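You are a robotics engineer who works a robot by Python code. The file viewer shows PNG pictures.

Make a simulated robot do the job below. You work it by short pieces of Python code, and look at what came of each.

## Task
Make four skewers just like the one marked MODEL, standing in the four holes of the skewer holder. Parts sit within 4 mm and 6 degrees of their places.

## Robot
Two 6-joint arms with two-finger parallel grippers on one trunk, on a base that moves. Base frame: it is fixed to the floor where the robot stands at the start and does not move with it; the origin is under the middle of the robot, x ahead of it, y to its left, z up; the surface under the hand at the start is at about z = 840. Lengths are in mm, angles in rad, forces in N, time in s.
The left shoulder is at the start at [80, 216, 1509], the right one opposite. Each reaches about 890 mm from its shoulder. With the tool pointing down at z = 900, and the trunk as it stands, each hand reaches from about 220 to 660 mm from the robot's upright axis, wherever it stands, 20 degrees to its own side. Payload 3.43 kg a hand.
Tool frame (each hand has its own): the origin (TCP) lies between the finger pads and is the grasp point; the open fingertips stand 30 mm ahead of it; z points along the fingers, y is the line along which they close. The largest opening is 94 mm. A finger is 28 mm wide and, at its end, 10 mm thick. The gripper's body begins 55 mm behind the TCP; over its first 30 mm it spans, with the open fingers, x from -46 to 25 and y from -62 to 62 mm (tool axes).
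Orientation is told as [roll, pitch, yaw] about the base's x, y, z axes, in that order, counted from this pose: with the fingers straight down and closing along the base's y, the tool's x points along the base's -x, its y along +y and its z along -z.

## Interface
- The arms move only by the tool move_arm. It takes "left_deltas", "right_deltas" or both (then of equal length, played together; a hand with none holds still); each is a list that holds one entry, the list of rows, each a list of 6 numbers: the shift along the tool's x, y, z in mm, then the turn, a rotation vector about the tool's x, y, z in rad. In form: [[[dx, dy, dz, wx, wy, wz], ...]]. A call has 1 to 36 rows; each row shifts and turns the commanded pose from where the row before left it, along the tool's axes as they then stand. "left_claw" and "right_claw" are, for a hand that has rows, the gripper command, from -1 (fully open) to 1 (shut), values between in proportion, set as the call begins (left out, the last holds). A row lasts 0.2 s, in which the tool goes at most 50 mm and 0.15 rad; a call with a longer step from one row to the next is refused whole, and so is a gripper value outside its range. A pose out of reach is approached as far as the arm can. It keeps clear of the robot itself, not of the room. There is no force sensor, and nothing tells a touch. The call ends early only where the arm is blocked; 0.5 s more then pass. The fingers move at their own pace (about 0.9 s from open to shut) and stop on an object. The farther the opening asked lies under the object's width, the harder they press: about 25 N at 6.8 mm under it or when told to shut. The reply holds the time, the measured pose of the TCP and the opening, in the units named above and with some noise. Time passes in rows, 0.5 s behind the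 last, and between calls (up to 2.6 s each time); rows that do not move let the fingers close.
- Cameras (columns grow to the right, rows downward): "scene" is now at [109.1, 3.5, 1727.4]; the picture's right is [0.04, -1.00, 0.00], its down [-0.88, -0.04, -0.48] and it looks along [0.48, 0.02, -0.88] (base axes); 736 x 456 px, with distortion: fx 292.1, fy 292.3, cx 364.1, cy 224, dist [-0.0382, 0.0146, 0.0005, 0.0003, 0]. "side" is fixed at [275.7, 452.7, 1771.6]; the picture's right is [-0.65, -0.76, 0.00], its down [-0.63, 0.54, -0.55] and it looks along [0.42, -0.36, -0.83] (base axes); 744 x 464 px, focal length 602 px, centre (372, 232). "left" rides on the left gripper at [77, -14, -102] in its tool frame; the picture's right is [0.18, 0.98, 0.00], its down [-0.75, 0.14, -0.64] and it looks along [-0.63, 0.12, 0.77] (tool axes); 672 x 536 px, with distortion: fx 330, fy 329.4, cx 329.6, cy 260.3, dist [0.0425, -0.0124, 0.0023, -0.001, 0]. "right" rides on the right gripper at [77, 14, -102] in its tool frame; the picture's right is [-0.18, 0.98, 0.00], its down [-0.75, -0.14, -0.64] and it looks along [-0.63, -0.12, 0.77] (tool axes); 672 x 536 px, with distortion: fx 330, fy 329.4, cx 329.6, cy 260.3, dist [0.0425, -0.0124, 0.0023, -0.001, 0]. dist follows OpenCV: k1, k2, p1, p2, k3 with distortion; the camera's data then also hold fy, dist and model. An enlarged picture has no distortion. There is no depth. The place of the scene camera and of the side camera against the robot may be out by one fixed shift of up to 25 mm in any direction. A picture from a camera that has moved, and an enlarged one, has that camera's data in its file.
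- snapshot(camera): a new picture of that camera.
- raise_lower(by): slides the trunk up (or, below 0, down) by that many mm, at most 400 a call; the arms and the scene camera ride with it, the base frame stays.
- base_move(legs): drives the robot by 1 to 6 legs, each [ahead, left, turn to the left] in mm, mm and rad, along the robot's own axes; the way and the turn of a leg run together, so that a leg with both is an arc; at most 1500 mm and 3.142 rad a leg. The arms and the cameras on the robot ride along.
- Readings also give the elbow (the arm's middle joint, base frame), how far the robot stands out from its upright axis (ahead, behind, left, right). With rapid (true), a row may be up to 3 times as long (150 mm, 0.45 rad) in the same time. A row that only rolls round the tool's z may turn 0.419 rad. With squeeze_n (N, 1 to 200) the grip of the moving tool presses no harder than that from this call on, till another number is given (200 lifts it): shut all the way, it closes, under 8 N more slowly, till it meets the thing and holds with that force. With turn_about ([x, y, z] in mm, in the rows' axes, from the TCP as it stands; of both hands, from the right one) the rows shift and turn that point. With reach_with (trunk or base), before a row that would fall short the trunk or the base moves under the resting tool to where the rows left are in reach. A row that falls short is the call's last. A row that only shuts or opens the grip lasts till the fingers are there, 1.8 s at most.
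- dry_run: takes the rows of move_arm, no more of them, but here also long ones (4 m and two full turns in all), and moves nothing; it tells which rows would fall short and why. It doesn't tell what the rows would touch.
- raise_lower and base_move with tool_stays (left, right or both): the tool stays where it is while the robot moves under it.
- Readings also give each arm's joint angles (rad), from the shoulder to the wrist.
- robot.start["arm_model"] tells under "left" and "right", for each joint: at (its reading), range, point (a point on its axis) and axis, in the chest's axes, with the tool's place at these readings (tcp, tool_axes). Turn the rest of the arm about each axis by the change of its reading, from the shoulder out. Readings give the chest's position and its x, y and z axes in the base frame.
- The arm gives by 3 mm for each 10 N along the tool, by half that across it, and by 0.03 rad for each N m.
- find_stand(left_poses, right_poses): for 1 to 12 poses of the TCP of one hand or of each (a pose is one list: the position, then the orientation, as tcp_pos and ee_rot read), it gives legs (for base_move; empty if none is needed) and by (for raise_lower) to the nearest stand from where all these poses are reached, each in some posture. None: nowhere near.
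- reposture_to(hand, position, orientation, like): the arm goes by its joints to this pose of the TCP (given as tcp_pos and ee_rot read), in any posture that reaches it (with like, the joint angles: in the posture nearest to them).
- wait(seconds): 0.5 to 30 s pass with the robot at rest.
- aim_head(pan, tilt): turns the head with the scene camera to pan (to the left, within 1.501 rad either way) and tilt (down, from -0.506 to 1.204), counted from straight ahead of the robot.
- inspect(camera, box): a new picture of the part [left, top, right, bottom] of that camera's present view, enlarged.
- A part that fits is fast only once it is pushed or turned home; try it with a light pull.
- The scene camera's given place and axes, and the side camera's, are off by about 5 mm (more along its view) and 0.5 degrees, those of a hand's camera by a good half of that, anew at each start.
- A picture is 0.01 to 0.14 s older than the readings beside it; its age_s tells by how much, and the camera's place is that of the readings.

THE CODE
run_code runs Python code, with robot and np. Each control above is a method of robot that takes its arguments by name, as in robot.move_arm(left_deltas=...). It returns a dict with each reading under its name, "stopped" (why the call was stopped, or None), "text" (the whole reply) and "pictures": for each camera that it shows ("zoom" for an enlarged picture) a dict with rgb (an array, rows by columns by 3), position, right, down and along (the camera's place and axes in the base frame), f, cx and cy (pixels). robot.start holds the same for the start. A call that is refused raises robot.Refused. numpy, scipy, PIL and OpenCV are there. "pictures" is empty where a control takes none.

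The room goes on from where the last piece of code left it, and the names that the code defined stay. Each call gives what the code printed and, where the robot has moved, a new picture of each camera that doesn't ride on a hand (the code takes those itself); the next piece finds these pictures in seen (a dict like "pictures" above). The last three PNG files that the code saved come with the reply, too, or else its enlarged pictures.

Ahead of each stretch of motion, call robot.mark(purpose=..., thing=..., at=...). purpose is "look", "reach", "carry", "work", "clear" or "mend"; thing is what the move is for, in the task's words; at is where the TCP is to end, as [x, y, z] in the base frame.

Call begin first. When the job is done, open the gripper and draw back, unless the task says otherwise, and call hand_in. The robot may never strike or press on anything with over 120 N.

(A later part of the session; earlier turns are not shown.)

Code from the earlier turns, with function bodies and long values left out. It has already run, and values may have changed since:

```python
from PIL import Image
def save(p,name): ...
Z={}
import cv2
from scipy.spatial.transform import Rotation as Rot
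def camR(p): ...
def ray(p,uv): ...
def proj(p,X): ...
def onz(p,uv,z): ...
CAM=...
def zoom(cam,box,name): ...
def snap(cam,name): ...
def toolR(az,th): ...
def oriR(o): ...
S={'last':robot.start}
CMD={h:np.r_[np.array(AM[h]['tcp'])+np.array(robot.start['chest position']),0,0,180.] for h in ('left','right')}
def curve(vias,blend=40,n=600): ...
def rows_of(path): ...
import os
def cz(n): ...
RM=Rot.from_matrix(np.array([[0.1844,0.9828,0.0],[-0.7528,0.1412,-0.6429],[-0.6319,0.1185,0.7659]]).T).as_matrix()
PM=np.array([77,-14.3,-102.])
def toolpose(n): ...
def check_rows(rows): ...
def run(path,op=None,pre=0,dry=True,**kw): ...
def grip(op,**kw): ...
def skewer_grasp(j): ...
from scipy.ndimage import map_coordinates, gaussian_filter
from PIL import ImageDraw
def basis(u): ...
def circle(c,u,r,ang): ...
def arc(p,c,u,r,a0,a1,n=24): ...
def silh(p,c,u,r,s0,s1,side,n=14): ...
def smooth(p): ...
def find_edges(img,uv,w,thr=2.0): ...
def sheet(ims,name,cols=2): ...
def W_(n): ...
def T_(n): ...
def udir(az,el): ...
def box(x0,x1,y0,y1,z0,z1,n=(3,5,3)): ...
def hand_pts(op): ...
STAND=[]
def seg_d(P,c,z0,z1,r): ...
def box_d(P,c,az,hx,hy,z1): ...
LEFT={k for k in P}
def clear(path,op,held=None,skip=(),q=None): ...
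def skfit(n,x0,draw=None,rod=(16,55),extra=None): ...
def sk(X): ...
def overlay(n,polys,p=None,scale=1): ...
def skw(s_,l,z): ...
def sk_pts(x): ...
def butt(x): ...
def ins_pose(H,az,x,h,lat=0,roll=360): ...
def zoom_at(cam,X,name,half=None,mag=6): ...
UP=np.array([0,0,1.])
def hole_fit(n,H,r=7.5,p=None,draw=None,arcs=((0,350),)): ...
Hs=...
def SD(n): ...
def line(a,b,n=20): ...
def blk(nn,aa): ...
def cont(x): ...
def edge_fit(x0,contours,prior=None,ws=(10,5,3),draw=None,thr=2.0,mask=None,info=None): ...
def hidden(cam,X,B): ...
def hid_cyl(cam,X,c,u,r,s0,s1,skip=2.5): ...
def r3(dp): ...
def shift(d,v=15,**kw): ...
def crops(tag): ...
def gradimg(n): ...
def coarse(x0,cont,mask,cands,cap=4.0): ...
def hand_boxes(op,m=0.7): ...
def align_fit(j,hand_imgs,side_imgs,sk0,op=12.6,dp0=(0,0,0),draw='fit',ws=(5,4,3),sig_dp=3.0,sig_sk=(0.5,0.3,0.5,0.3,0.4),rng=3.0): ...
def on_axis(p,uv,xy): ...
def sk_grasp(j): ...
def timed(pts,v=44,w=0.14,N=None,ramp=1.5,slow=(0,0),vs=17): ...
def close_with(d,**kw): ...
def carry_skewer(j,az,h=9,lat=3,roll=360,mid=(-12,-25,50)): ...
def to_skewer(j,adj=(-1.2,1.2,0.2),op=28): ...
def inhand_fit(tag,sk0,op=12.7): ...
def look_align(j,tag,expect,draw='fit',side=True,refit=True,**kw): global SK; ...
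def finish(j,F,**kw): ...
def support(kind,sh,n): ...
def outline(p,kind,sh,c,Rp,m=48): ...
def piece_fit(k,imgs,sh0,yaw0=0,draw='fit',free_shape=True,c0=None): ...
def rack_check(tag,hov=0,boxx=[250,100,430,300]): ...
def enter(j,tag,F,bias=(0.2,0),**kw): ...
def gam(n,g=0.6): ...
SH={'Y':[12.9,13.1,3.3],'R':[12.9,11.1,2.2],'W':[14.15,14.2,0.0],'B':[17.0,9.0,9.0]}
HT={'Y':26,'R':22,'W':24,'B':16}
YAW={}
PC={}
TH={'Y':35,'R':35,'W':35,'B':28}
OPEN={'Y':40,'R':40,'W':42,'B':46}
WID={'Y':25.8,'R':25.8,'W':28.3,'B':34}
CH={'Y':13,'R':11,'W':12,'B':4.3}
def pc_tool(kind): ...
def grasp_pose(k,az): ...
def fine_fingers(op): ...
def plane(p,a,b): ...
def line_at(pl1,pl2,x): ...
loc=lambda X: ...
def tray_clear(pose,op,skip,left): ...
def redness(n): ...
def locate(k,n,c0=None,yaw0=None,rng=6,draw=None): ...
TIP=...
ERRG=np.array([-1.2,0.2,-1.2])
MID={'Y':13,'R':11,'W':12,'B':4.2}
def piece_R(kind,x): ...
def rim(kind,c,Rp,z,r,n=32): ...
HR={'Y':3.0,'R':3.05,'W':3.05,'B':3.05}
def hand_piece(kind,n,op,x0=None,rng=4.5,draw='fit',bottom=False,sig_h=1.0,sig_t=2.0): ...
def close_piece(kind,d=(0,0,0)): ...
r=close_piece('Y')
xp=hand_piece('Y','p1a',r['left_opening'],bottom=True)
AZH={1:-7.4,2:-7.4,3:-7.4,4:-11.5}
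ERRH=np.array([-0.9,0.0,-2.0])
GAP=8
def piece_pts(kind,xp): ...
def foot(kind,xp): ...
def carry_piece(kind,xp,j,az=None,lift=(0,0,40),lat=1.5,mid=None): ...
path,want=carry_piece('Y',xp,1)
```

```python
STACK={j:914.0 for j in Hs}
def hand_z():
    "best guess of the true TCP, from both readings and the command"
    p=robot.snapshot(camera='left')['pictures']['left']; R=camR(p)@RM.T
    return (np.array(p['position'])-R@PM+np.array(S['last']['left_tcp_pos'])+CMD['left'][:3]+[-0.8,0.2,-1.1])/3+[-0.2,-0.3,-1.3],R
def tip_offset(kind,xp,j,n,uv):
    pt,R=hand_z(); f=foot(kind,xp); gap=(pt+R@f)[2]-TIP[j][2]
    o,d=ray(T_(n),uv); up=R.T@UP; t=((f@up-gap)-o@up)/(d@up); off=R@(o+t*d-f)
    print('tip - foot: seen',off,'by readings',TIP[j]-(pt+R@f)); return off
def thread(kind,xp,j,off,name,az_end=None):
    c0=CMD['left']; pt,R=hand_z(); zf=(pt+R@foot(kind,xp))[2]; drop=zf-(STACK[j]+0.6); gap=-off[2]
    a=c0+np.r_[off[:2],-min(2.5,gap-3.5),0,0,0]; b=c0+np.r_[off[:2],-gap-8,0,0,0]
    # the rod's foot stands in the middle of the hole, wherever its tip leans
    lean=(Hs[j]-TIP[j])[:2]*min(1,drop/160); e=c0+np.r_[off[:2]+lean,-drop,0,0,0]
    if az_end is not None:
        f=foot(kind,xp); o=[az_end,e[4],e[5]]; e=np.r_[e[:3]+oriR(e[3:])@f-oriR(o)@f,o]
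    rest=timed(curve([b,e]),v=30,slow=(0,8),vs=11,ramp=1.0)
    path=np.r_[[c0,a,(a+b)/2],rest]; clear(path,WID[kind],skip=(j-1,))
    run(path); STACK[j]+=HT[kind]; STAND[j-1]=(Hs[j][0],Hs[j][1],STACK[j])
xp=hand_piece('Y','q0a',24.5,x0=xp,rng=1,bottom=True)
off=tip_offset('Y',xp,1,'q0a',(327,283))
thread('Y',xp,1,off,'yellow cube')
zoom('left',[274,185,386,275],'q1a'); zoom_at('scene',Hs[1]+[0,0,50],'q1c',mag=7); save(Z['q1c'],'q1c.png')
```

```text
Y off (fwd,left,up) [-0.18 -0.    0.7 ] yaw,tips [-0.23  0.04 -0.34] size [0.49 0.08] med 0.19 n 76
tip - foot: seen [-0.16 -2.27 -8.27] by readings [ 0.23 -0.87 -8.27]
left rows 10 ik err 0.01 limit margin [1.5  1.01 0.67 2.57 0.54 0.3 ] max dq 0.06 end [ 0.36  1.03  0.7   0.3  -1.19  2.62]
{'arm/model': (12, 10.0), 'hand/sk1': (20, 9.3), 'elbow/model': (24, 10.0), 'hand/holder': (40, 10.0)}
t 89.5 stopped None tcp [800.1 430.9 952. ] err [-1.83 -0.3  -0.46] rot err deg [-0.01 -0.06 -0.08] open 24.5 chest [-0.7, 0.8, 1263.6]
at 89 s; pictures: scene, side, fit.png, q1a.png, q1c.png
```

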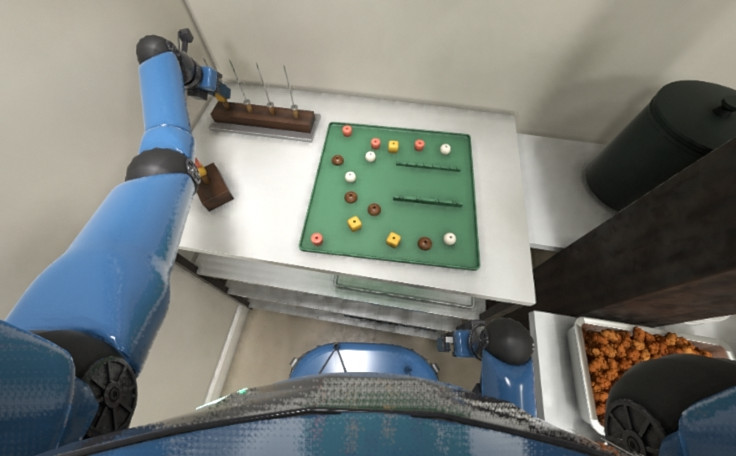

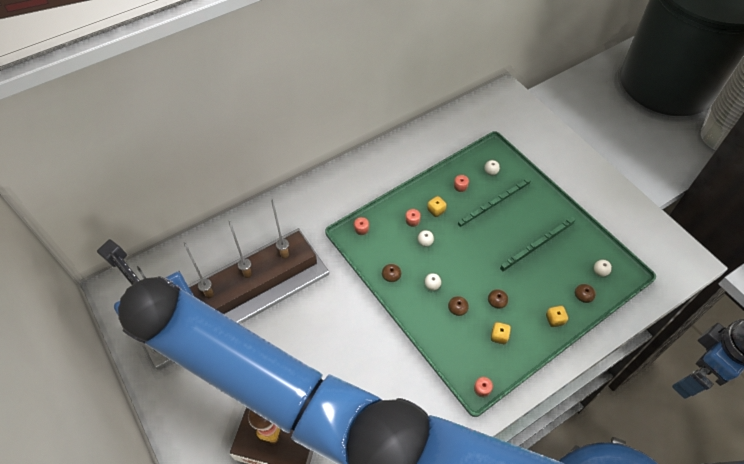

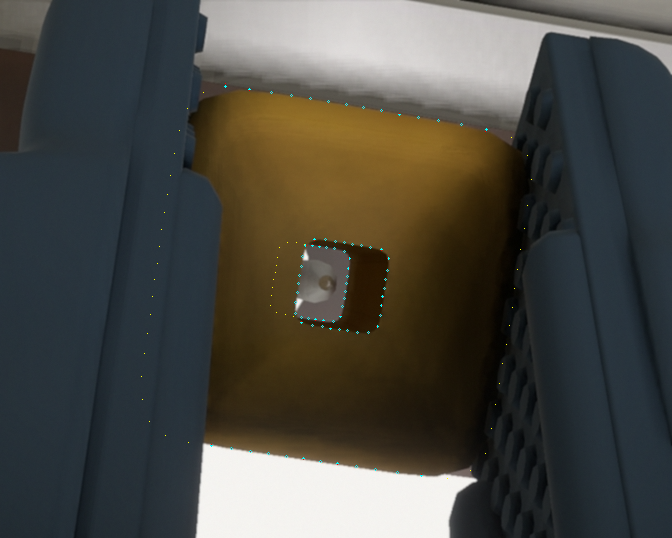

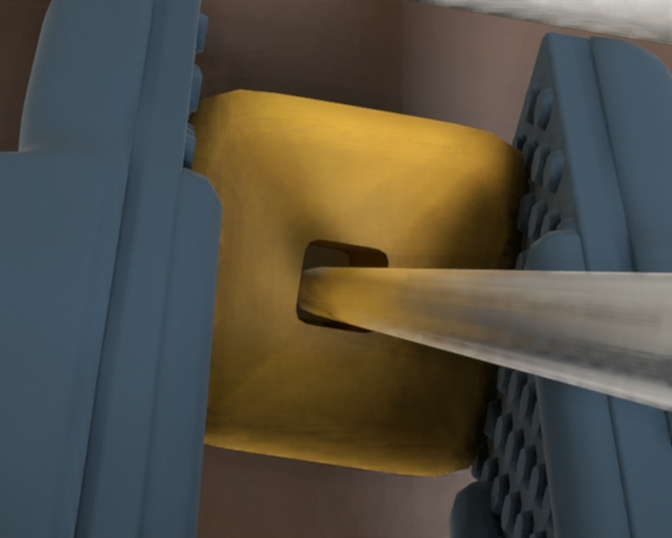

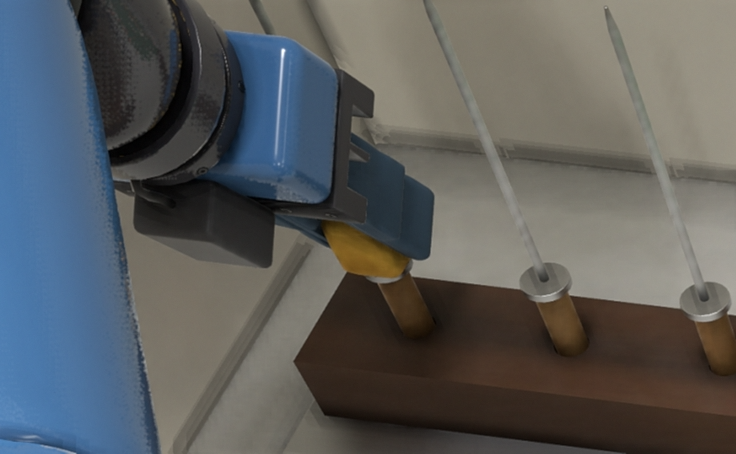

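```python
import io,contextlib
_clear=clear
def clear(path,op,held=None,skip=(),q=None,need=None):
    buf=io.StringIO()
    with contextlib.redirect_stdout(buf): Q=_clear(path,op,held,skip,q)
    t=buf.getvalue(); print(t,end=''); d=eval(t.splitlines()[-1])
    for k,(v,i) in d.items():
        if k.endswith('/model') or k.startswith(('arm/','elbow/')) or k.endswith('/shelf'): assert v>=10,(k,v,i)
        if need and k.startswith('hand/sk'): assert v>=need,(k,v,i)
    return Q
def to_piece(k,az,op,up=45,back=52,dz=0,approach=(0,0,42),mid=None):
    c0=CMD['left']; g=grasp_pose(k,az); g[:3]+=-ERRG+[0,0,dz]
    out=c0+np.r_[-back*udir(c0[3],0)+[0,0,up],0,0,0]
    vias=[c0,out]+([] if mid is None else [mid])+[g+np.r_[approach,0,0,0],g]
    path=timed(curve(vias,blend=[16]+([] if mid is None else [40])+[10]),slow=(15,22),vs=17)
    print('at the piece',tray_clear(g+np.r_[ERRG,0,0,0],op,k,LEFT)); clear(path,op,skip=(k,)); return path
zoom_at('side',PC['Y1'],'n0'); x,m,cnt,sc=locate('Y1','n0'); print(x,m,sc,PC['Y1'])
for up in (45,70):
    try: path=to_piece('Y1',YAW['Y1']-90,40,up=up)
    except AssertionError as e: print('no',e)
print(path[:6])
```

```text
[695.43 -60.1   -2.52] 0.2758663362832963 3.9395609330183263 [695.74 -60.45 856.6 ]
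at the piece (15.8, 'bar1')
left rows 19 ik err 0.02 limit margin [1.48 1.14 0.47 2.26 0.35 0.35] max dq 0.17 end [-0.24  1.01  0.5   0.61 -1.42  1.7 ]
{'hand/sk0': (-1, 0.0), 'hand/tray': (5, 19.0), 'arm/model': (10, 2.0), 'hand/sk3': (12, 9.0), 'hand/sk2': (14, 7.3), 'hand/sk1': (18, 5.7), 'hand/R2': (22, 19.0), 'elbow/model': (24, 1.0), 'hand/W2': (26, 19.0), 'arm/sk0': (38, 0.0), 'hand/holder': (40, 0.0), 'hand/R3': (40, 19.0), 'hand/R1': (42, 13.3)}
at the piece (15.8, 'bar1')
left rows 19 ik err 0.02 limit margin [1.48 1.14 0.47 2.26 0.33 0.34] max dq 0.18 end [-0.24  1.01  0.5   0.61 -1.42  1.7 ]
{'hand/sk0': (-1, 0.0), 'hand/tray': (5, 19.0), 'hand/sk3': (11, 9.0), 'arm/model': (12, 1.0), 'hand/sk2': (15, 7.3), 'hand/sk1': (19, 6.0), 'hand/R2': (22, 19.0), 'elbow/model': (24, 1.0), 'hand/W2': (26, 19.0), 'arm/sk0': (38, 0.0), 'hand/holder': (40, 0.0), 'hand/R3': (40, 19.0)}
[[ 801.93  431.2   952.46   -7.4    35.      0.  ]
 [ 798.58  431.63  957.     -7.4    35.      0.  ]
 [ 788.95  432.88  970.07   -7.4    35.      0.  ]
 [ 771.85  435.1   993.29   -7.4    35.      0.  ]
 [ 749.68  422.17 1017.95  -10.11   35.      0.  ]
 [ 744.41  382.77 1011.34  -16.97   35.      0.  ]]
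at 89 s; pictures: 375_zoom.png
```

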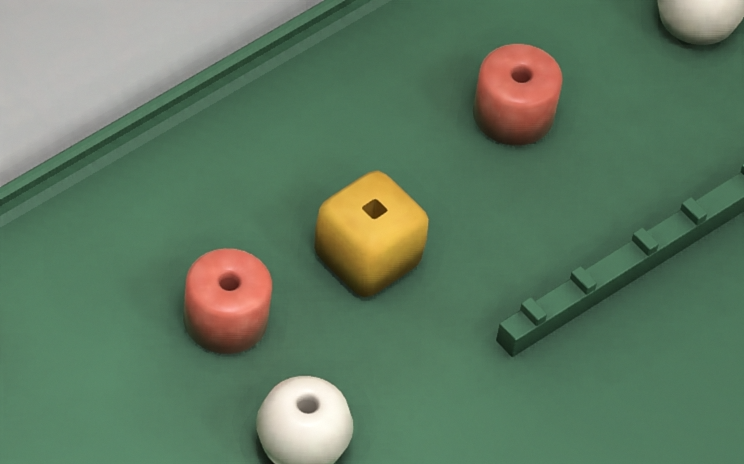

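```python
path=to_piece('Y1',YAW['Y1']-90,40,up=70,back=58,mid=np.array([680,170,975,-45,35,0.]))
print(robot.dry_run(left_deltas=[rows_of(path)])['text'])
robot.mark(purpose='clear',thing='yellow cube',at=[float(x) for x in CMD['left'][:3]])
grip(40)
robot.mark(purpose='reach',thing='yellow cube',at=[float(x) for x in path[-1,:3]])
run(path)
zoom('left',[255,150,415,278],'p0a'); os.remove('p0a.png'); xp=hand_piece('Y','p0a',40,bottom=True)
zoom_at('side',Hs[1]+[0,0,80],'t1',mag=5); save(Z['t1'],'j1.png')
```

```text
at the piece (15.8, 'bar1')
left rows 20 ik err 0.02 limit margin [1.47 1.14 0.47 2.26 0.27 0.33] max dq 0.23 end [-0.24  1.01  0.5   0.61 -1.42  1.7 ]
{'hand/sk0': (-1, 0.0), 'hand/tray': (5, 20.0), 'arm/model': (11, 1.0), 'hand/sk1': (20, 0.0), 'hand/R2': (22, 20.0), 'elbow/model': (24, 1.0), 'hand/W2': (26, 20.0), 'arm/sk0': (38, 0.0), 'hand/holder': (40, 0.0), 'hand/R3': (40, 20.0), 'hand/sk2': (41, 7.7)}
every row is in reach
t 90.2 stopped None tcp [798.7 430.6 951.4] err [-3.23 -0.6  -1.06] rot err deg [-0.1  -0.05 -0.15] open 40.4 chest [-0.6, 0.9, 1263.6]
t 94.6 stopped None tcp [695.6 -53.8 881.3] err [-1.68 -0.39 -0.1 ] rot err deg [-0.24 -0.04  0.01] open 40.4 chest [-0.7, 0.5, 1263.6]
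Y off (fwd,left,up) [-1.19 -0.1   0.2 ] yaw,tips [-0.02  0.1   0.16] size [1.2  0.08] med 0.26 n 112
at 95 s; pictures: scene, side, fit.png, j1.png
```

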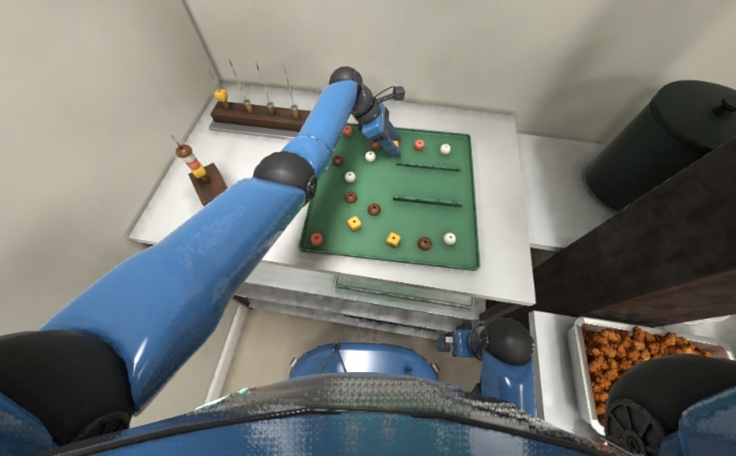

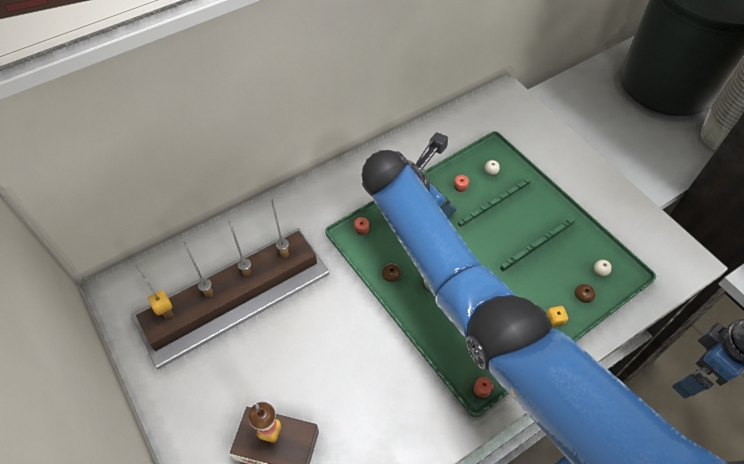

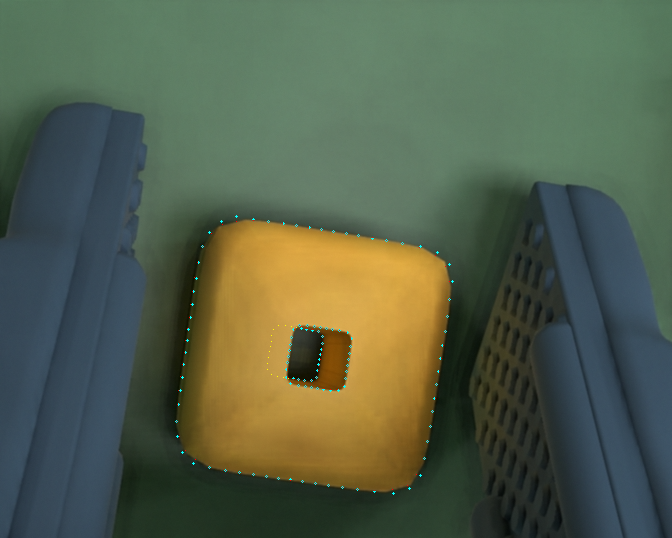

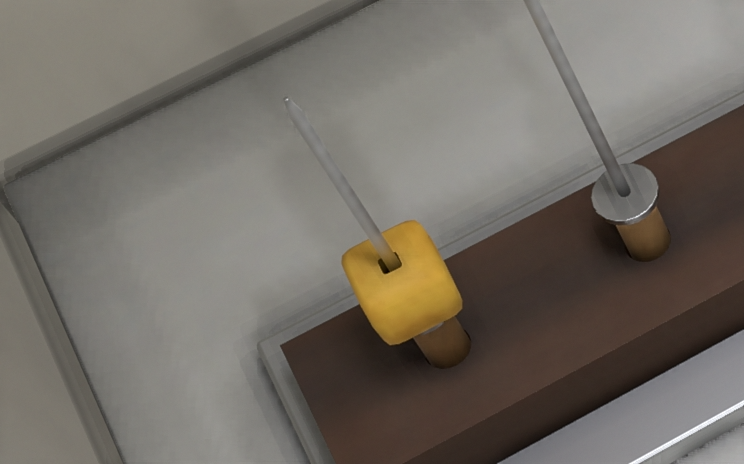

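```python
def take_and_hover(k,j,name,d=(0,0,0),**kw):
    global xp
    kind=k[0]; r=close_piece(kind,d); assert WID[kind]-3.6<r['left_opening']<WID[kind]+1.2
    Z['p1a']=robot.inspect(camera='left',box=[255,150,415,278])['pictures']['zoom']; xp=hand_piece(kind,'p1a',r['left_opening'],bottom=True,draw=None)
    LEFT.discard(k); path,want=carry_piece(kind,xp,j,**kw)
    robot.mark(purpose='carry',thing=name,at=[float(x) for x in path[-1,:3]-[0,0,TIP[j][2]+GAP-STACK[j]]])
    r=run(path); hover_look(kind,j,r['left_opening'])
def hover_look(kind,j,op):
    global xp
    Z['q0a']=robot.inspect(camera='left',box=[274,185,386,275])['pictures']['zoom']; xp=hand_piece(kind,'q0a',op,x0=xp,rng=1.5,bottom=True,draw='fit',sig_t=3)
    pt,R=hand_z(); uv=proj(T_('q0a'),R.T@(TIP[j]-pt))[0]; print('tip expected at',uv)
    c=proj(T_('q0a'),foot(kind,xp))[0]; x0,y0=int(c[0])-70,int(c[1])-80; a=Z['q0a']['rgb'][y0:y0+160,x0:x0+160].astype(float)
    a=255*(a/max(a.max(),60))**0.7; im=Image.fromarray(a.astype('uint8')).resize((640,640),Image.BICUBIC); d=ImageDraw.Draw(im)
    for t in range(0,160,20): d.text((t*4+1,0),str(x0+t),fill='cyan'); d.line([(t*4+2,10),(t*4+2,18)],fill='cyan'); d.text((0,t*4+3),str(y0+t),fill='cyan'); d.line([(20,t*4+2),(28,t*4+2)],fill='cyan')
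    S['crop']=(x0,y0); f=Image.open('fit.png'); os.remove('fit.png'); sheet([im,f],'hov')
def cr(u,v): return (S['crop'][0]+(u+.5)/4-.5,S['crop'][1]+(v+.5)/4-.5)
TIP[1]=onz(SD('t1'),(286.5,99),1040.6); print(TIP[1]-Hs[1])
take_and_hover('Y1',2,'yellow cube',mid=np.array([690,150,1030,-45,35,0.]))
```

```text
[ -0.46  -0.2  160.45]
t 95.9 stopped None tcp [695.7 -53.6 880.9] err [-1.58 -0.19 -0.5 ] rot err deg [-0.24  0.01  0.03] open 24.9 chest [-0.8, 0.8, 1263.6]
Y off (fwd,left,up) [ 0.61 -0.04  0.65] yaw,tips [ 0.57  0.22 -0.06] size [0.98 0.06] med 0.20 n 72
left rows 17 ik err 0.02 limit margin [1.6  1.12 0.47 2.26 0.19 0.18] max dq 0.24 end [ 0.27  1.04  1.11  0.22 -1.57  2.81]
{'held/tray': (-5, 0.0), 'held/sk1': (2, 17.0), 'hand/tray': (5, 0.0), 'hand/sk1': (15, 17.0), 'hand/R2': (20, 0.0), 'held/R2': (23, 2.3), 'hand/W2': (28, 0.0), 'hand/sk2': (31, 12.3), 'hand/sk3': (33, 10.7), 'held/sk2': (38, 13.0), 'hand/R3': (39, 0.0), 'held/W2': (41, 3.3)}
t 99.8 stopped None tcp [ 790.8  364.3 1084.5] err [-0.99  0.85 -2.06] rot err deg [ 0.16 -0.2   0.11] open 24.9 chest [-0.9, 1.1, 1263.6]
Y off (fwd,left,up) [0.63 0.   1.04] yaw,tips [ 0.52  0.25 -0.09] size [0.57 0.07] med 0.23 n 71
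tip expected at [331.65 281.75]
at 100 s; pictures: scene, side, hov.png
```

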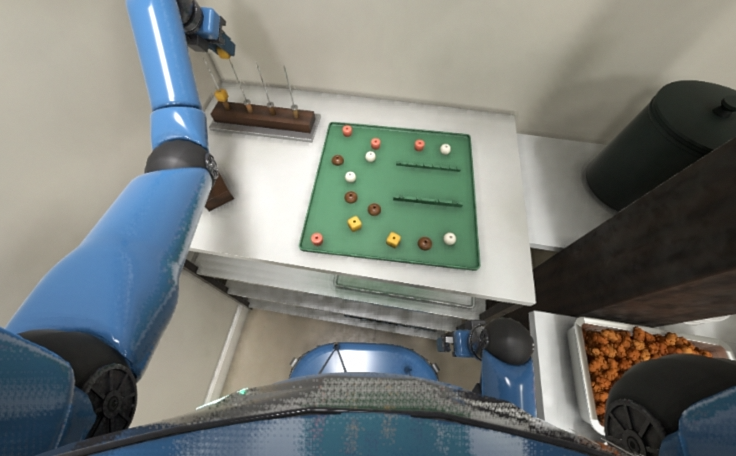

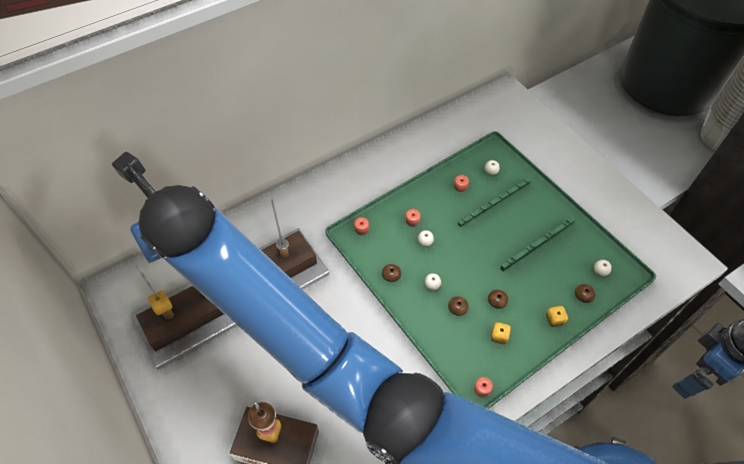

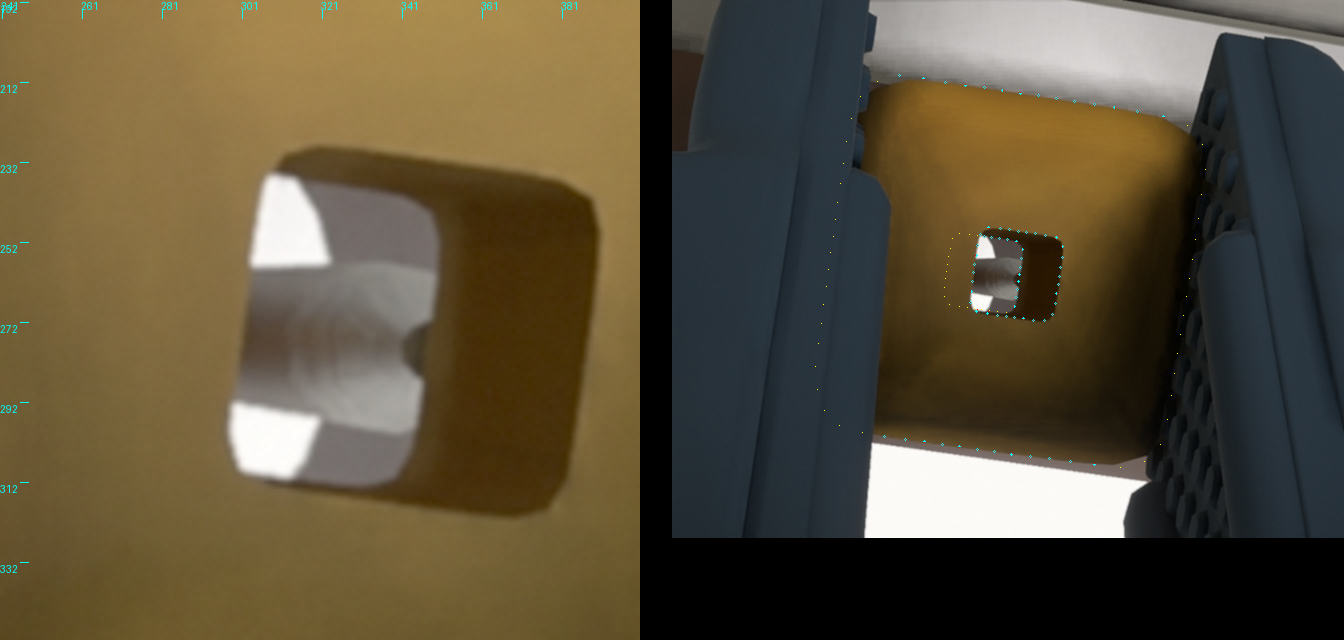

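```python
def soften(off):
    o=off.copy(); o[1]=np.sign(o[1])*max(abs(o[1])-0.6,abs(o[1])*0.6) if o[1]<0 else o[1]; return o
def put_on(kind,j,uv,name,next_op,az_end=None):
    off=soften(tip_offset(kind,xp,j,'q0a',uv)); assert np.hypot(*off[:2])<5
    thread(kind,xp,j,off,name,az_end)
    Z['q1a']=robot.inspect(camera='left',box=[274,185,386,275])['pictures']['zoom']; CAM['q1a']='left'
    x2=hand_piece(kind,'q1a',S['last']['left_opening'],x0=xp,rng=2.5,draw=None); moved=np.linalg.norm(x2[:3]-xp[:3]); print('moved in the fingers %.2f'%moved)
    Z['q1c']=zoom_at('scene',Hs[j]+[0,0,STACK[j]-890],'q1c',mag=7); sheet([Image.fromarray(Z[n]['rgb']) for n in ('q1a','q1c')],'seat')
    assert moved<1.5
    robot.mark(purpose='clear',thing=name,at=[float(x) for x in CMD['left'][:3]]); grip(next_op)
def fresh(k):
    "is the piece still in its place?"
    best=None
    for cam in ('side','scene'):
        zoom_at(cam,PC[k],'n0'); x,m,cnt,sc=locate(k,'n0',rng=4)
        if best is None or (sc>2.6 and m<0.5 and not best[3]): best=(x,m,sc,sc>2.6 and m<0.5,cam)
    print(k,'seen by',best[4],best[0][:2]-PC[k][:2],round(best[0][2],1),'med %.2f score %.1f'%best[1:3]); return best
def fetch(k,az,name,op=None,**kw):
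    global xp
    kind=k[0]; op=op or OPEN[kind]; path=to_piece(k,az,op,**kw)
    robot.mark(purpose='reach',thing=name,at=[float(x) for x in path[-1,:3]]); run(path)
    Z['p0a']=robot.inspect(camera='left',box=[255,150,415,278])['pictures']['zoom']; xp=hand_piece(kind,'p0a',op,bottom=True,draw='grasp')
    return oriR(CMD['left'][3:])@(xp[:3]-pc_tool(kind))
put_on('Y',2,cr(437,350),'yellow cube',40)
fresh('Y3')
d=fetch('Y3',YAW['Y3']+0.4-90,'yellow cube',up=60,back=58); print(d)
```

```text
tip - foot: seen [-0.48 -4.11 -7.36] by readings [-0.75 -2.49 -7.36]
left rows 10 ik err 0.02 limit margin [1.6  1.12 0.96 2.63 0.43 0.18] max dq 0.05 end [ 0.26  0.88  0.99  0.23 -1.31  2.76]
{'hand/sk2': (20, 7.3), 'hand/sk0': (21, 10.0), 'arm/model': (35, 10.0), 'hand/holder': (41, 10.0)}
t 102.8 stopped None tcp [790.6 360.2 952.8] err [-1.11 -0.12 -0.4 ] rot err deg [ 0.21 -0.21  0.02] open 24.9 chest [-0.7, 0.8, 1263.6]
Y off (fwd,left,up) [0.63 0.3  1.43] yaw,tips [0.55 0.19 0.99] size [0.54 0.06] med 0.14 n 54
moved in the fingers 0.49
t 103.6 stopped None tcp [791.3 359.6 952.4] err [-0.41 -0.72 -0.8 ] rot err deg [ 0.21 -0.21  0.02] open 39.9 chest [-0.8, 0.8, 1263.6]
Y3 seen by side [-0.4   0.34] 34.0 med 0.35 score 3.8
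at the piece (27.9, 'B3')
left rows 17 ik err 0.01 limit margin [1.58 1.12 0.3  2.44 0.14 0.22] max dq 0.19 end [-0.25 -0.03  2.2   0.41 -1.69  2.53]
{'hand/sk1': (-2, 0.0), 'hand/tray': (5, 17.0), 'hand/sk0': (14, 0.0), 'hand/sk2': (20, 0.0), 'hand/B3': (27, 17.0), 'hand/B2': (30, 17.0), 'arm/model': (35, 1.7), 'arm/sk1': (39, 0.0), 'hand/holder': (41, 0.0)}
t 107.4 stopped None tcp [442.3  42.5 880.4] err [-0.78  0.93 -1.  ] rot err deg [-0.17 -0.28  0.04] open 39.9 chest [-0.9, 0.7, 1263.6]
Y off (fwd,left,up) [-0.14  0.1   0.38] yaw,tips [1.16 0.11 0.15] size [1.15 0.07] med 0.36 n 112
[0.   0.17 0.38]
at 107 s; pictures: scene, side, seat.png, grasp.png
```

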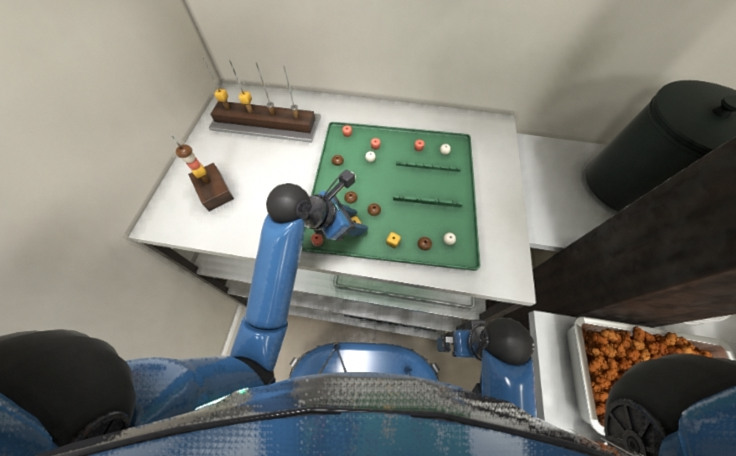

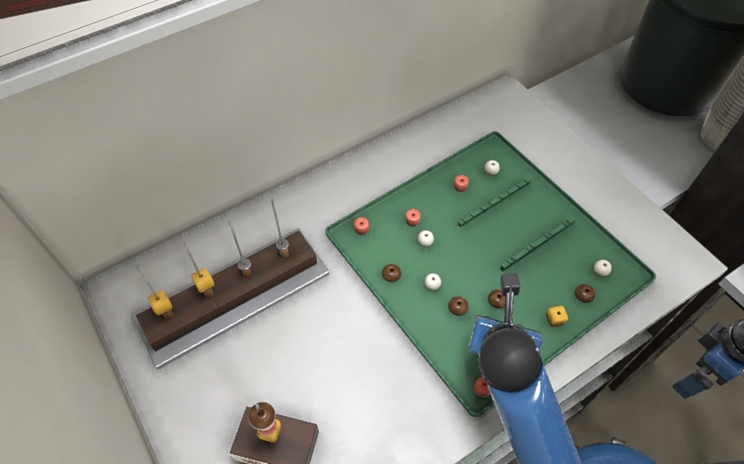

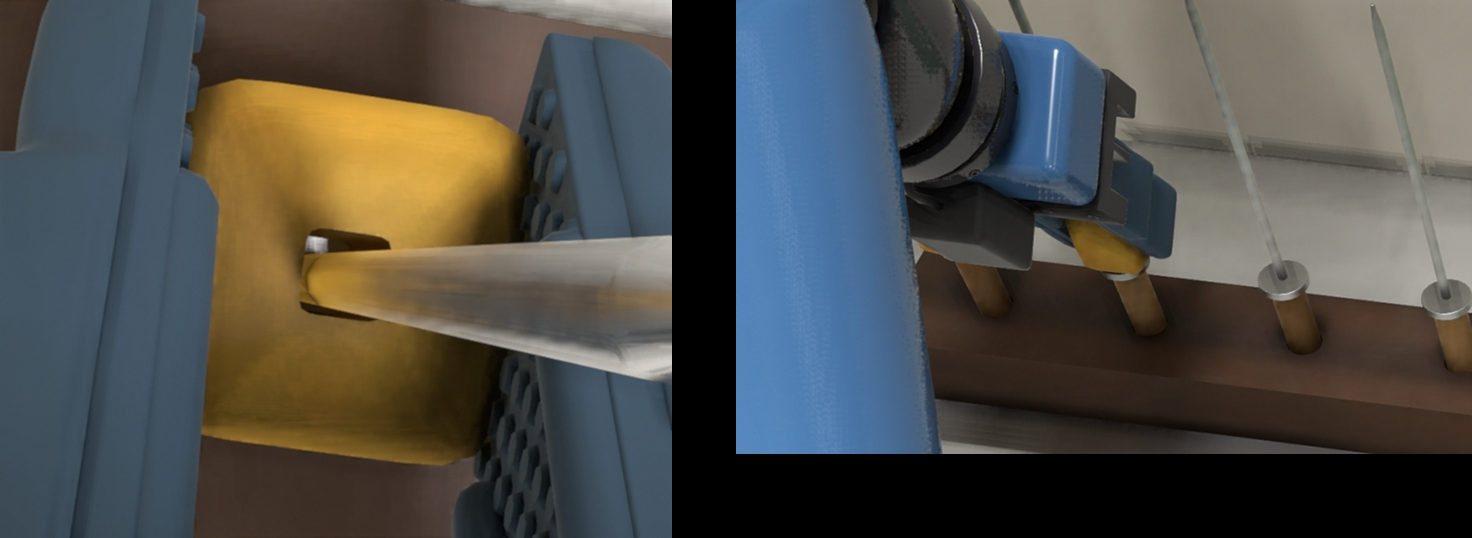

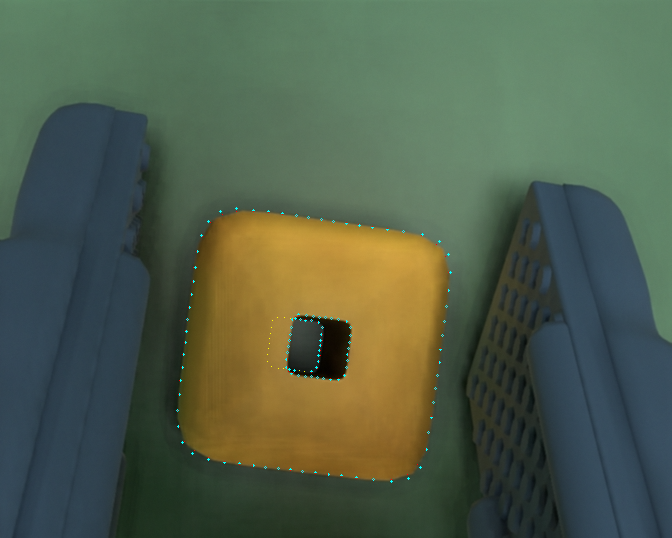

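```python
TREF={1:('t12',(184,172)),2:('t12',(420.5,54.5)),3:('t34',(974.5-744,157)),4:('t34',(1188-744,51))}
def update_tips(js=(1,2,3,4)):
    zoom_at('side',(Hs[1]+Hs[2])/2+[0,0,90],'t12n',mag=5); zoom_at('side',(Hs[3]+Hs[4])/2+[0,0,90],'t34n',mag=5)
    for j in js:
        n,(u,v)=TREF[j]; iu,iv=int(round(u)),int(round(v)); g=lambda a:gaussian_filter(a.astype('float32').mean(2),0.7)
        T=g(Z[n]['rgb'])[iv-9:iv+22,iu-12:iu+18]; I=g(Z[n+'n']['rgb'])[iv-39:iv+52,iu-42:iu+48]
        m=cv2.matchTemplate(I,T,cv2.TM_CCOEFF_NORMED); y,x=np.unravel_index(m.argmax(),m.shape)
        if m.max()>0.8: TIP[j]=onz(SD(n+'n'),(u+x-30,v+y-30),1040.6)
        print('tip',j,'match %.2f'%m.max(),(TIP[j]-Hs[j])[:2],end='; ')
    print()
update_tips()
take_and_hover('Y3',3,'yellow cube',lat=0.5,lift=(8,4,40))
```

```text
tip 1 match 0.94 [-0.67 -0.07]; tip 2 match 0.96 [-0.48 -0.45]; tip 3 match 0.97 [-0.82 -0.23]; tip 4 match 0.90 [-0.67 -0.26]; 
t 108.2 stopped None tcp [442.1  43.4 880.9] err [-0.98  1.83 -0.5 ] rot err deg [-0.17 -0.28  0.04] open 24.9 chest [-0.9, 0.8, 1263.6]
Y off (fwd,left,up) [-0.14 -0.02  0.34] yaw,tips [ 0.6   0.01 -0.21] size [0.64 0.04] med 0.17 n 75
left rows 15 ik err 0.01 limit margin [1.62 1.13 0.33 2.44 0.08 0.08] max dq 0.16 end [ 0.15  0.97  1.25  0.16 -1.63  2.92]
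{'held/tray': (-6, 0.0), 'held/sk2': (2, 15.0), 'hand/tray': (5, 0.0), 'hand/sk2': (16, 15.0), 'hand/B3': (26, 0.0), 'held/B3': (35, 1.0), 'hand/B2': (36, 0.0), 'held/B2': (43, 2.7)}
t 111.7 stopped None tcp [ 781.6  294.4 1087.6] err [-1.4   1.46  0.73] rot err deg [-0.05 -0.   -0.06] open 24.9 chest [-0.8, 0.9, 1263.6]
Y off (fwd,left,up) [-0.15  0.01  0.53] yaw,tips [ 0.48  0.13 -0.16] size [0.37 0.07] med 0.27 n 75
tip expected at [312.08 277.96]
at 112 s; pictures: scene, side, hov.png
```

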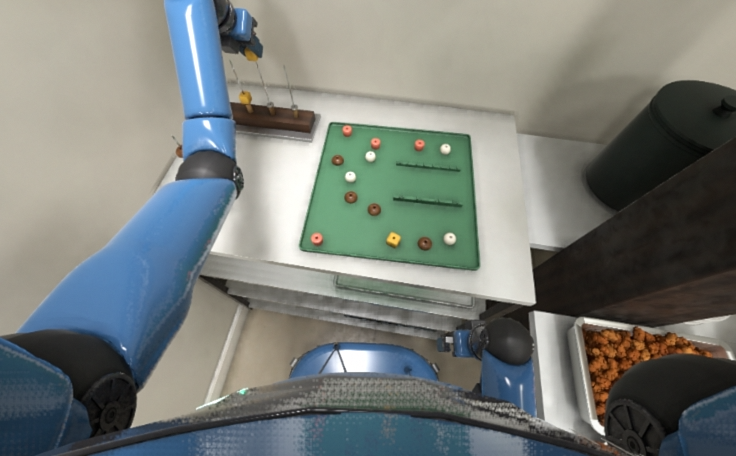

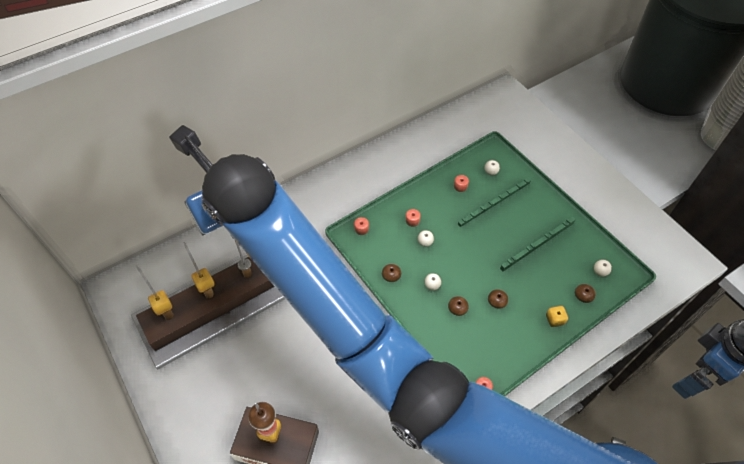

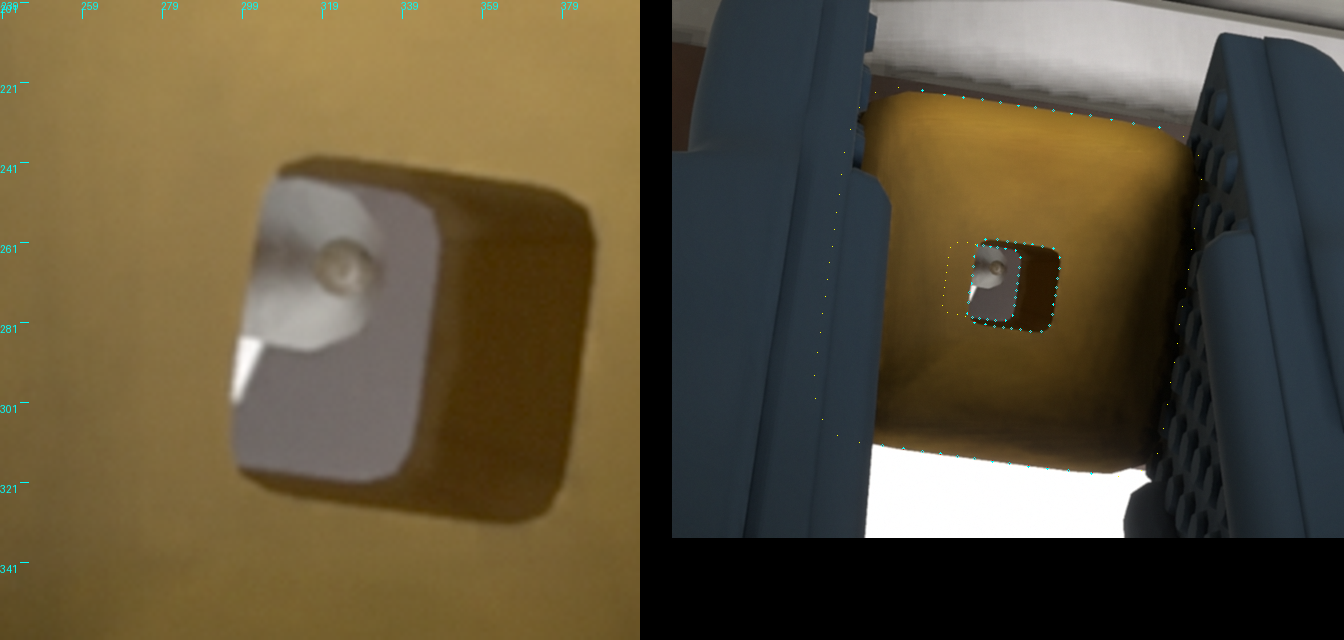

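```python
put_on('Y',3,cr(348,268),'yellow cube',40)
b=fresh('R3'); assert b[3] and np.linalg.norm(b[0][:2]-PC['R3'][:2])<2.5
d=fetch('R3',-50,'red piece',up=55,back=58,mid=np.array([690,120,965,-28,35,0.])); print(d)
```

```text
tip - foot: seen [ 1.21 -2.25 -8.99] by readings [ 0.26 -1.05 -8.99]
left rows 10 ik err 0.01 limit margin [1.71 1.19 1.1  2.7  0.37 0.08] max dq 0.05 end [ 0.15  0.8   1.14  0.16 -1.35  2.87]
{'hand/sk1': (20, 9.7), 'hand/sk3': (20, 10.0), 'hand/holder': (39, 10.0)}
t 114.1 stopped None tcp [784.  291.8 951.5] err [-0.9   0.32 -0.38] rot err deg [-0.05 -0.   -0.17] open 24.9 chest [-1.2, 0.7, 1263.6]
Y off (fwd,left,up) [-0.16  0.28  0.83] yaw,tips [0.56 0.18 0.9 ] size [0.41 0.05] med 0.19 n 55
moved in the fingers 0.40
t 114.9 stopped None tcp [784.4 292.1 950.4] err [-0.5   0.62 -1.48] rot err deg [0.05 0.04 0.01] open 39.8 chest [-0.6, 0.9, 1263.6]
R3 seen by side [-0.3   0.57] -0.0 med 0.18 score 3.8
at the piece (22.6, 'W1')
left rows 17 ik err 0.02 limit margin [1.43 1.36 0.89 2.6  0.37 0.12] max dq 0.15 end [-0.44  0.8   0.93  0.27 -1.17  2.67]
{'hand/sk2': (-1, 0.0), 'hand/tray': (4, 17.0), 'hand/sk1': (13, 0.0), 'hand/sk3': (20, 0.0), 'hand/W1': (22, 16.0), 'arm/sk2': (37, 0.0), 'hand/holder': (39, 0.0), 'hand/R2': (40, 12.0)}
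t 118.7 stopped None tcp [ 701.4 -128.6  879.3] err [-0.97  1.09 -1.6 ] rot err deg [0.08 0.07 0.23] open 39.8 chest [-0.8, 0.6, 1263.6]
R off (fwd,left,up) [-0.47  0.28  0.43] yaw,tips [ 1.48 -0.27 -1.31] size [ 1.2  -0.12] med 0.35 n 110
[-0.09  0.54  0.43]
at 119 s; pictures: scene, side, seat.png, grasp.png
```

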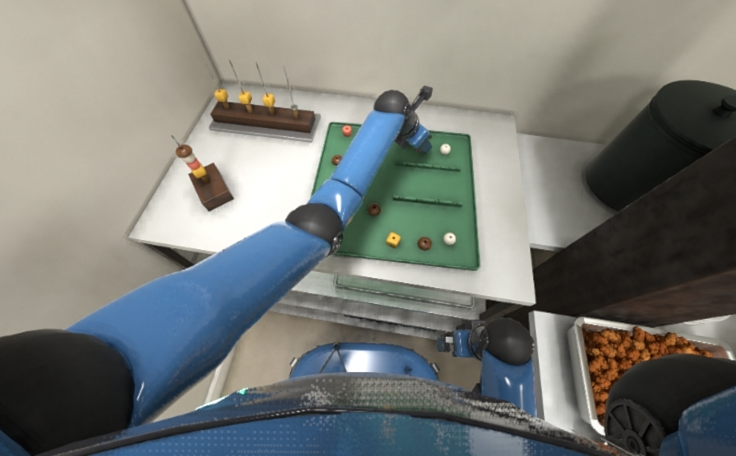

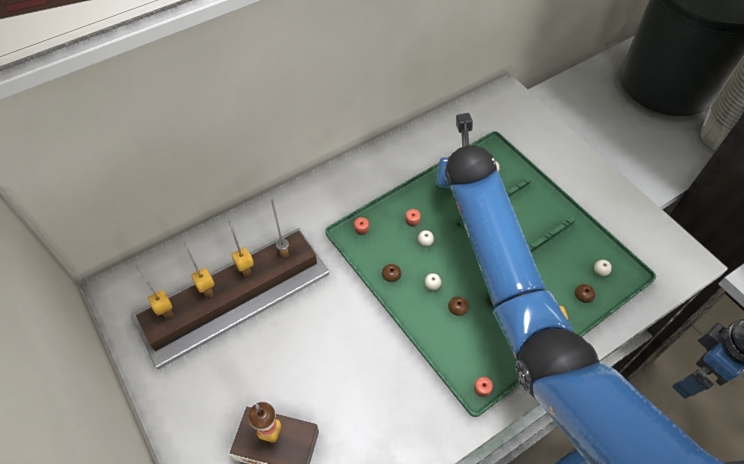

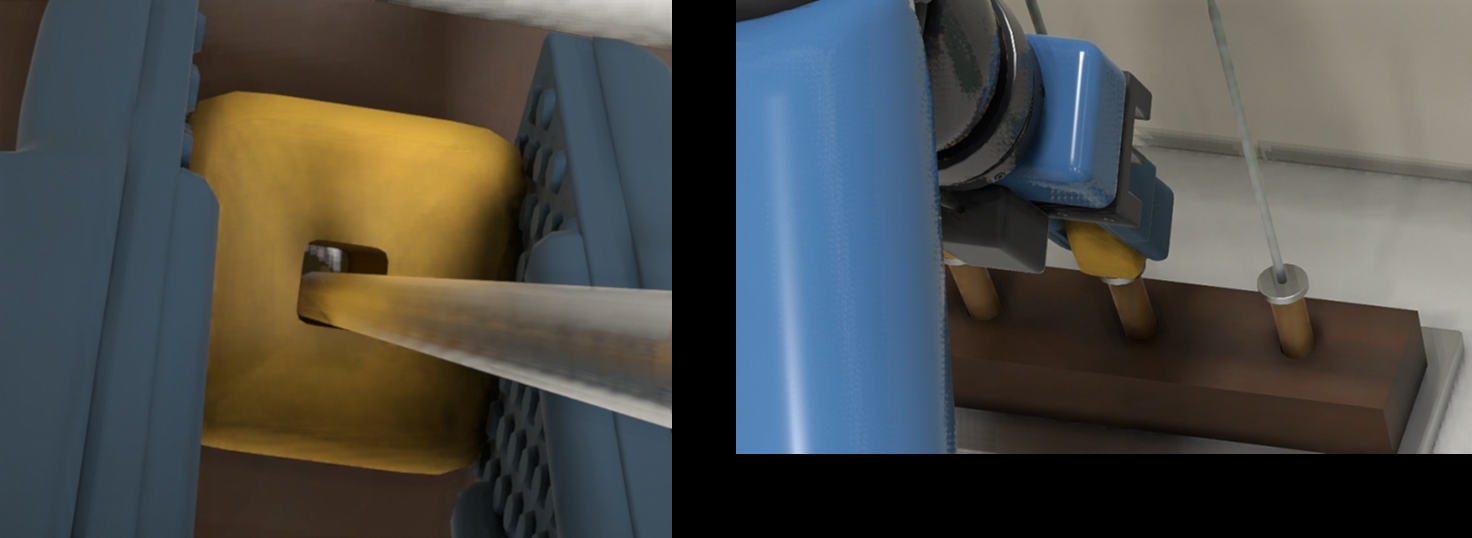

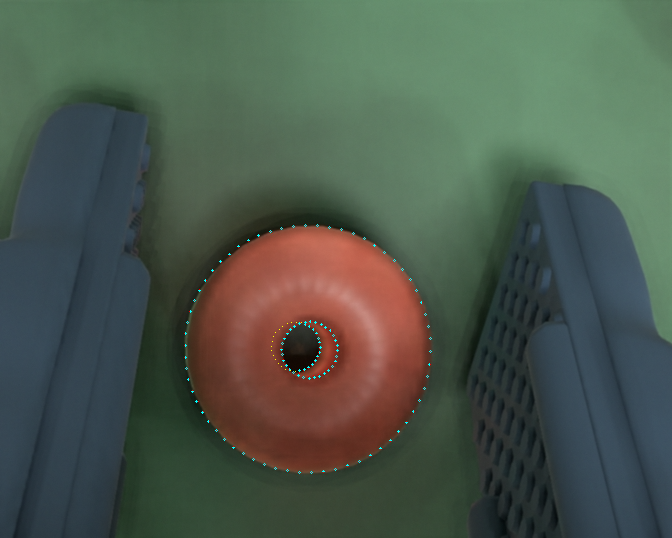

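```python
update_tips()
take_and_hover('R3',1,'red piece',lat=0.5,mid=np.array([690,140,1020,-28,35,0.]))
```

```text
tip 1 match 0.95 [-0.67 -0.07]; tip 2 match 0.98 [-0.48 -0.45]; tip 3 match 0.97 [-0.82 -0.23]; tip 4 match 0.92 [-0.67 -0.26]; 
t 120.3 stopped None tcp [ 700.9 -129.2  879.6] err [-1.47  0.49 -1.3 ] rot err deg [ 0.04  0.03 -0.34] open 24.8 chest [-1.0, 0.8, 1263.6]
R off (fwd,left,up) [-0.7  -0.05  0.14] yaw,tips [-1.75 -0.22 -2.09] size [ 0.84 -0.26] med 0.61 n 83
left rows 19 ik err 0.02 limit margin [1.43 1.01 0.82 2.57 0.24 0.19] max dq 0.19 end [ 0.36  1.16  0.86  0.28 -1.47  2.7 ]
{'held/tray': (-6, 0.0), 'held/sk0': (2, 19.0), 'hand/tray': (4, 0.0), 'hand/sk0': (16, 19.0), 'hand/W1': (28, 1.0), 'hand/sk2': (31, 12.7), 'hand/sk1': (32, 14.3), 'hand/sk3': (36, 11.0), 'held/sk1': (36, 15.0), 'held/sk2': (42, 13.3)}
t 124.5 stopped None tcp [ 799.2  433.7 1083.3] err [-2.6   0.99 -3.25] rot err deg [ 0.04 -0.07  0.01] open 24.8 chest [-0.7, 1.1, 1263.6]
R off (fwd,left,up) [-0.67 -0.01  0.14] yaw,tips [-1.97  0.04 -0.69] size [ 0.34 -0.02] med 0.35 n 78
tip expected at [322.95 276.95]
at 125 s; pictures: scene, side, hov.png
```

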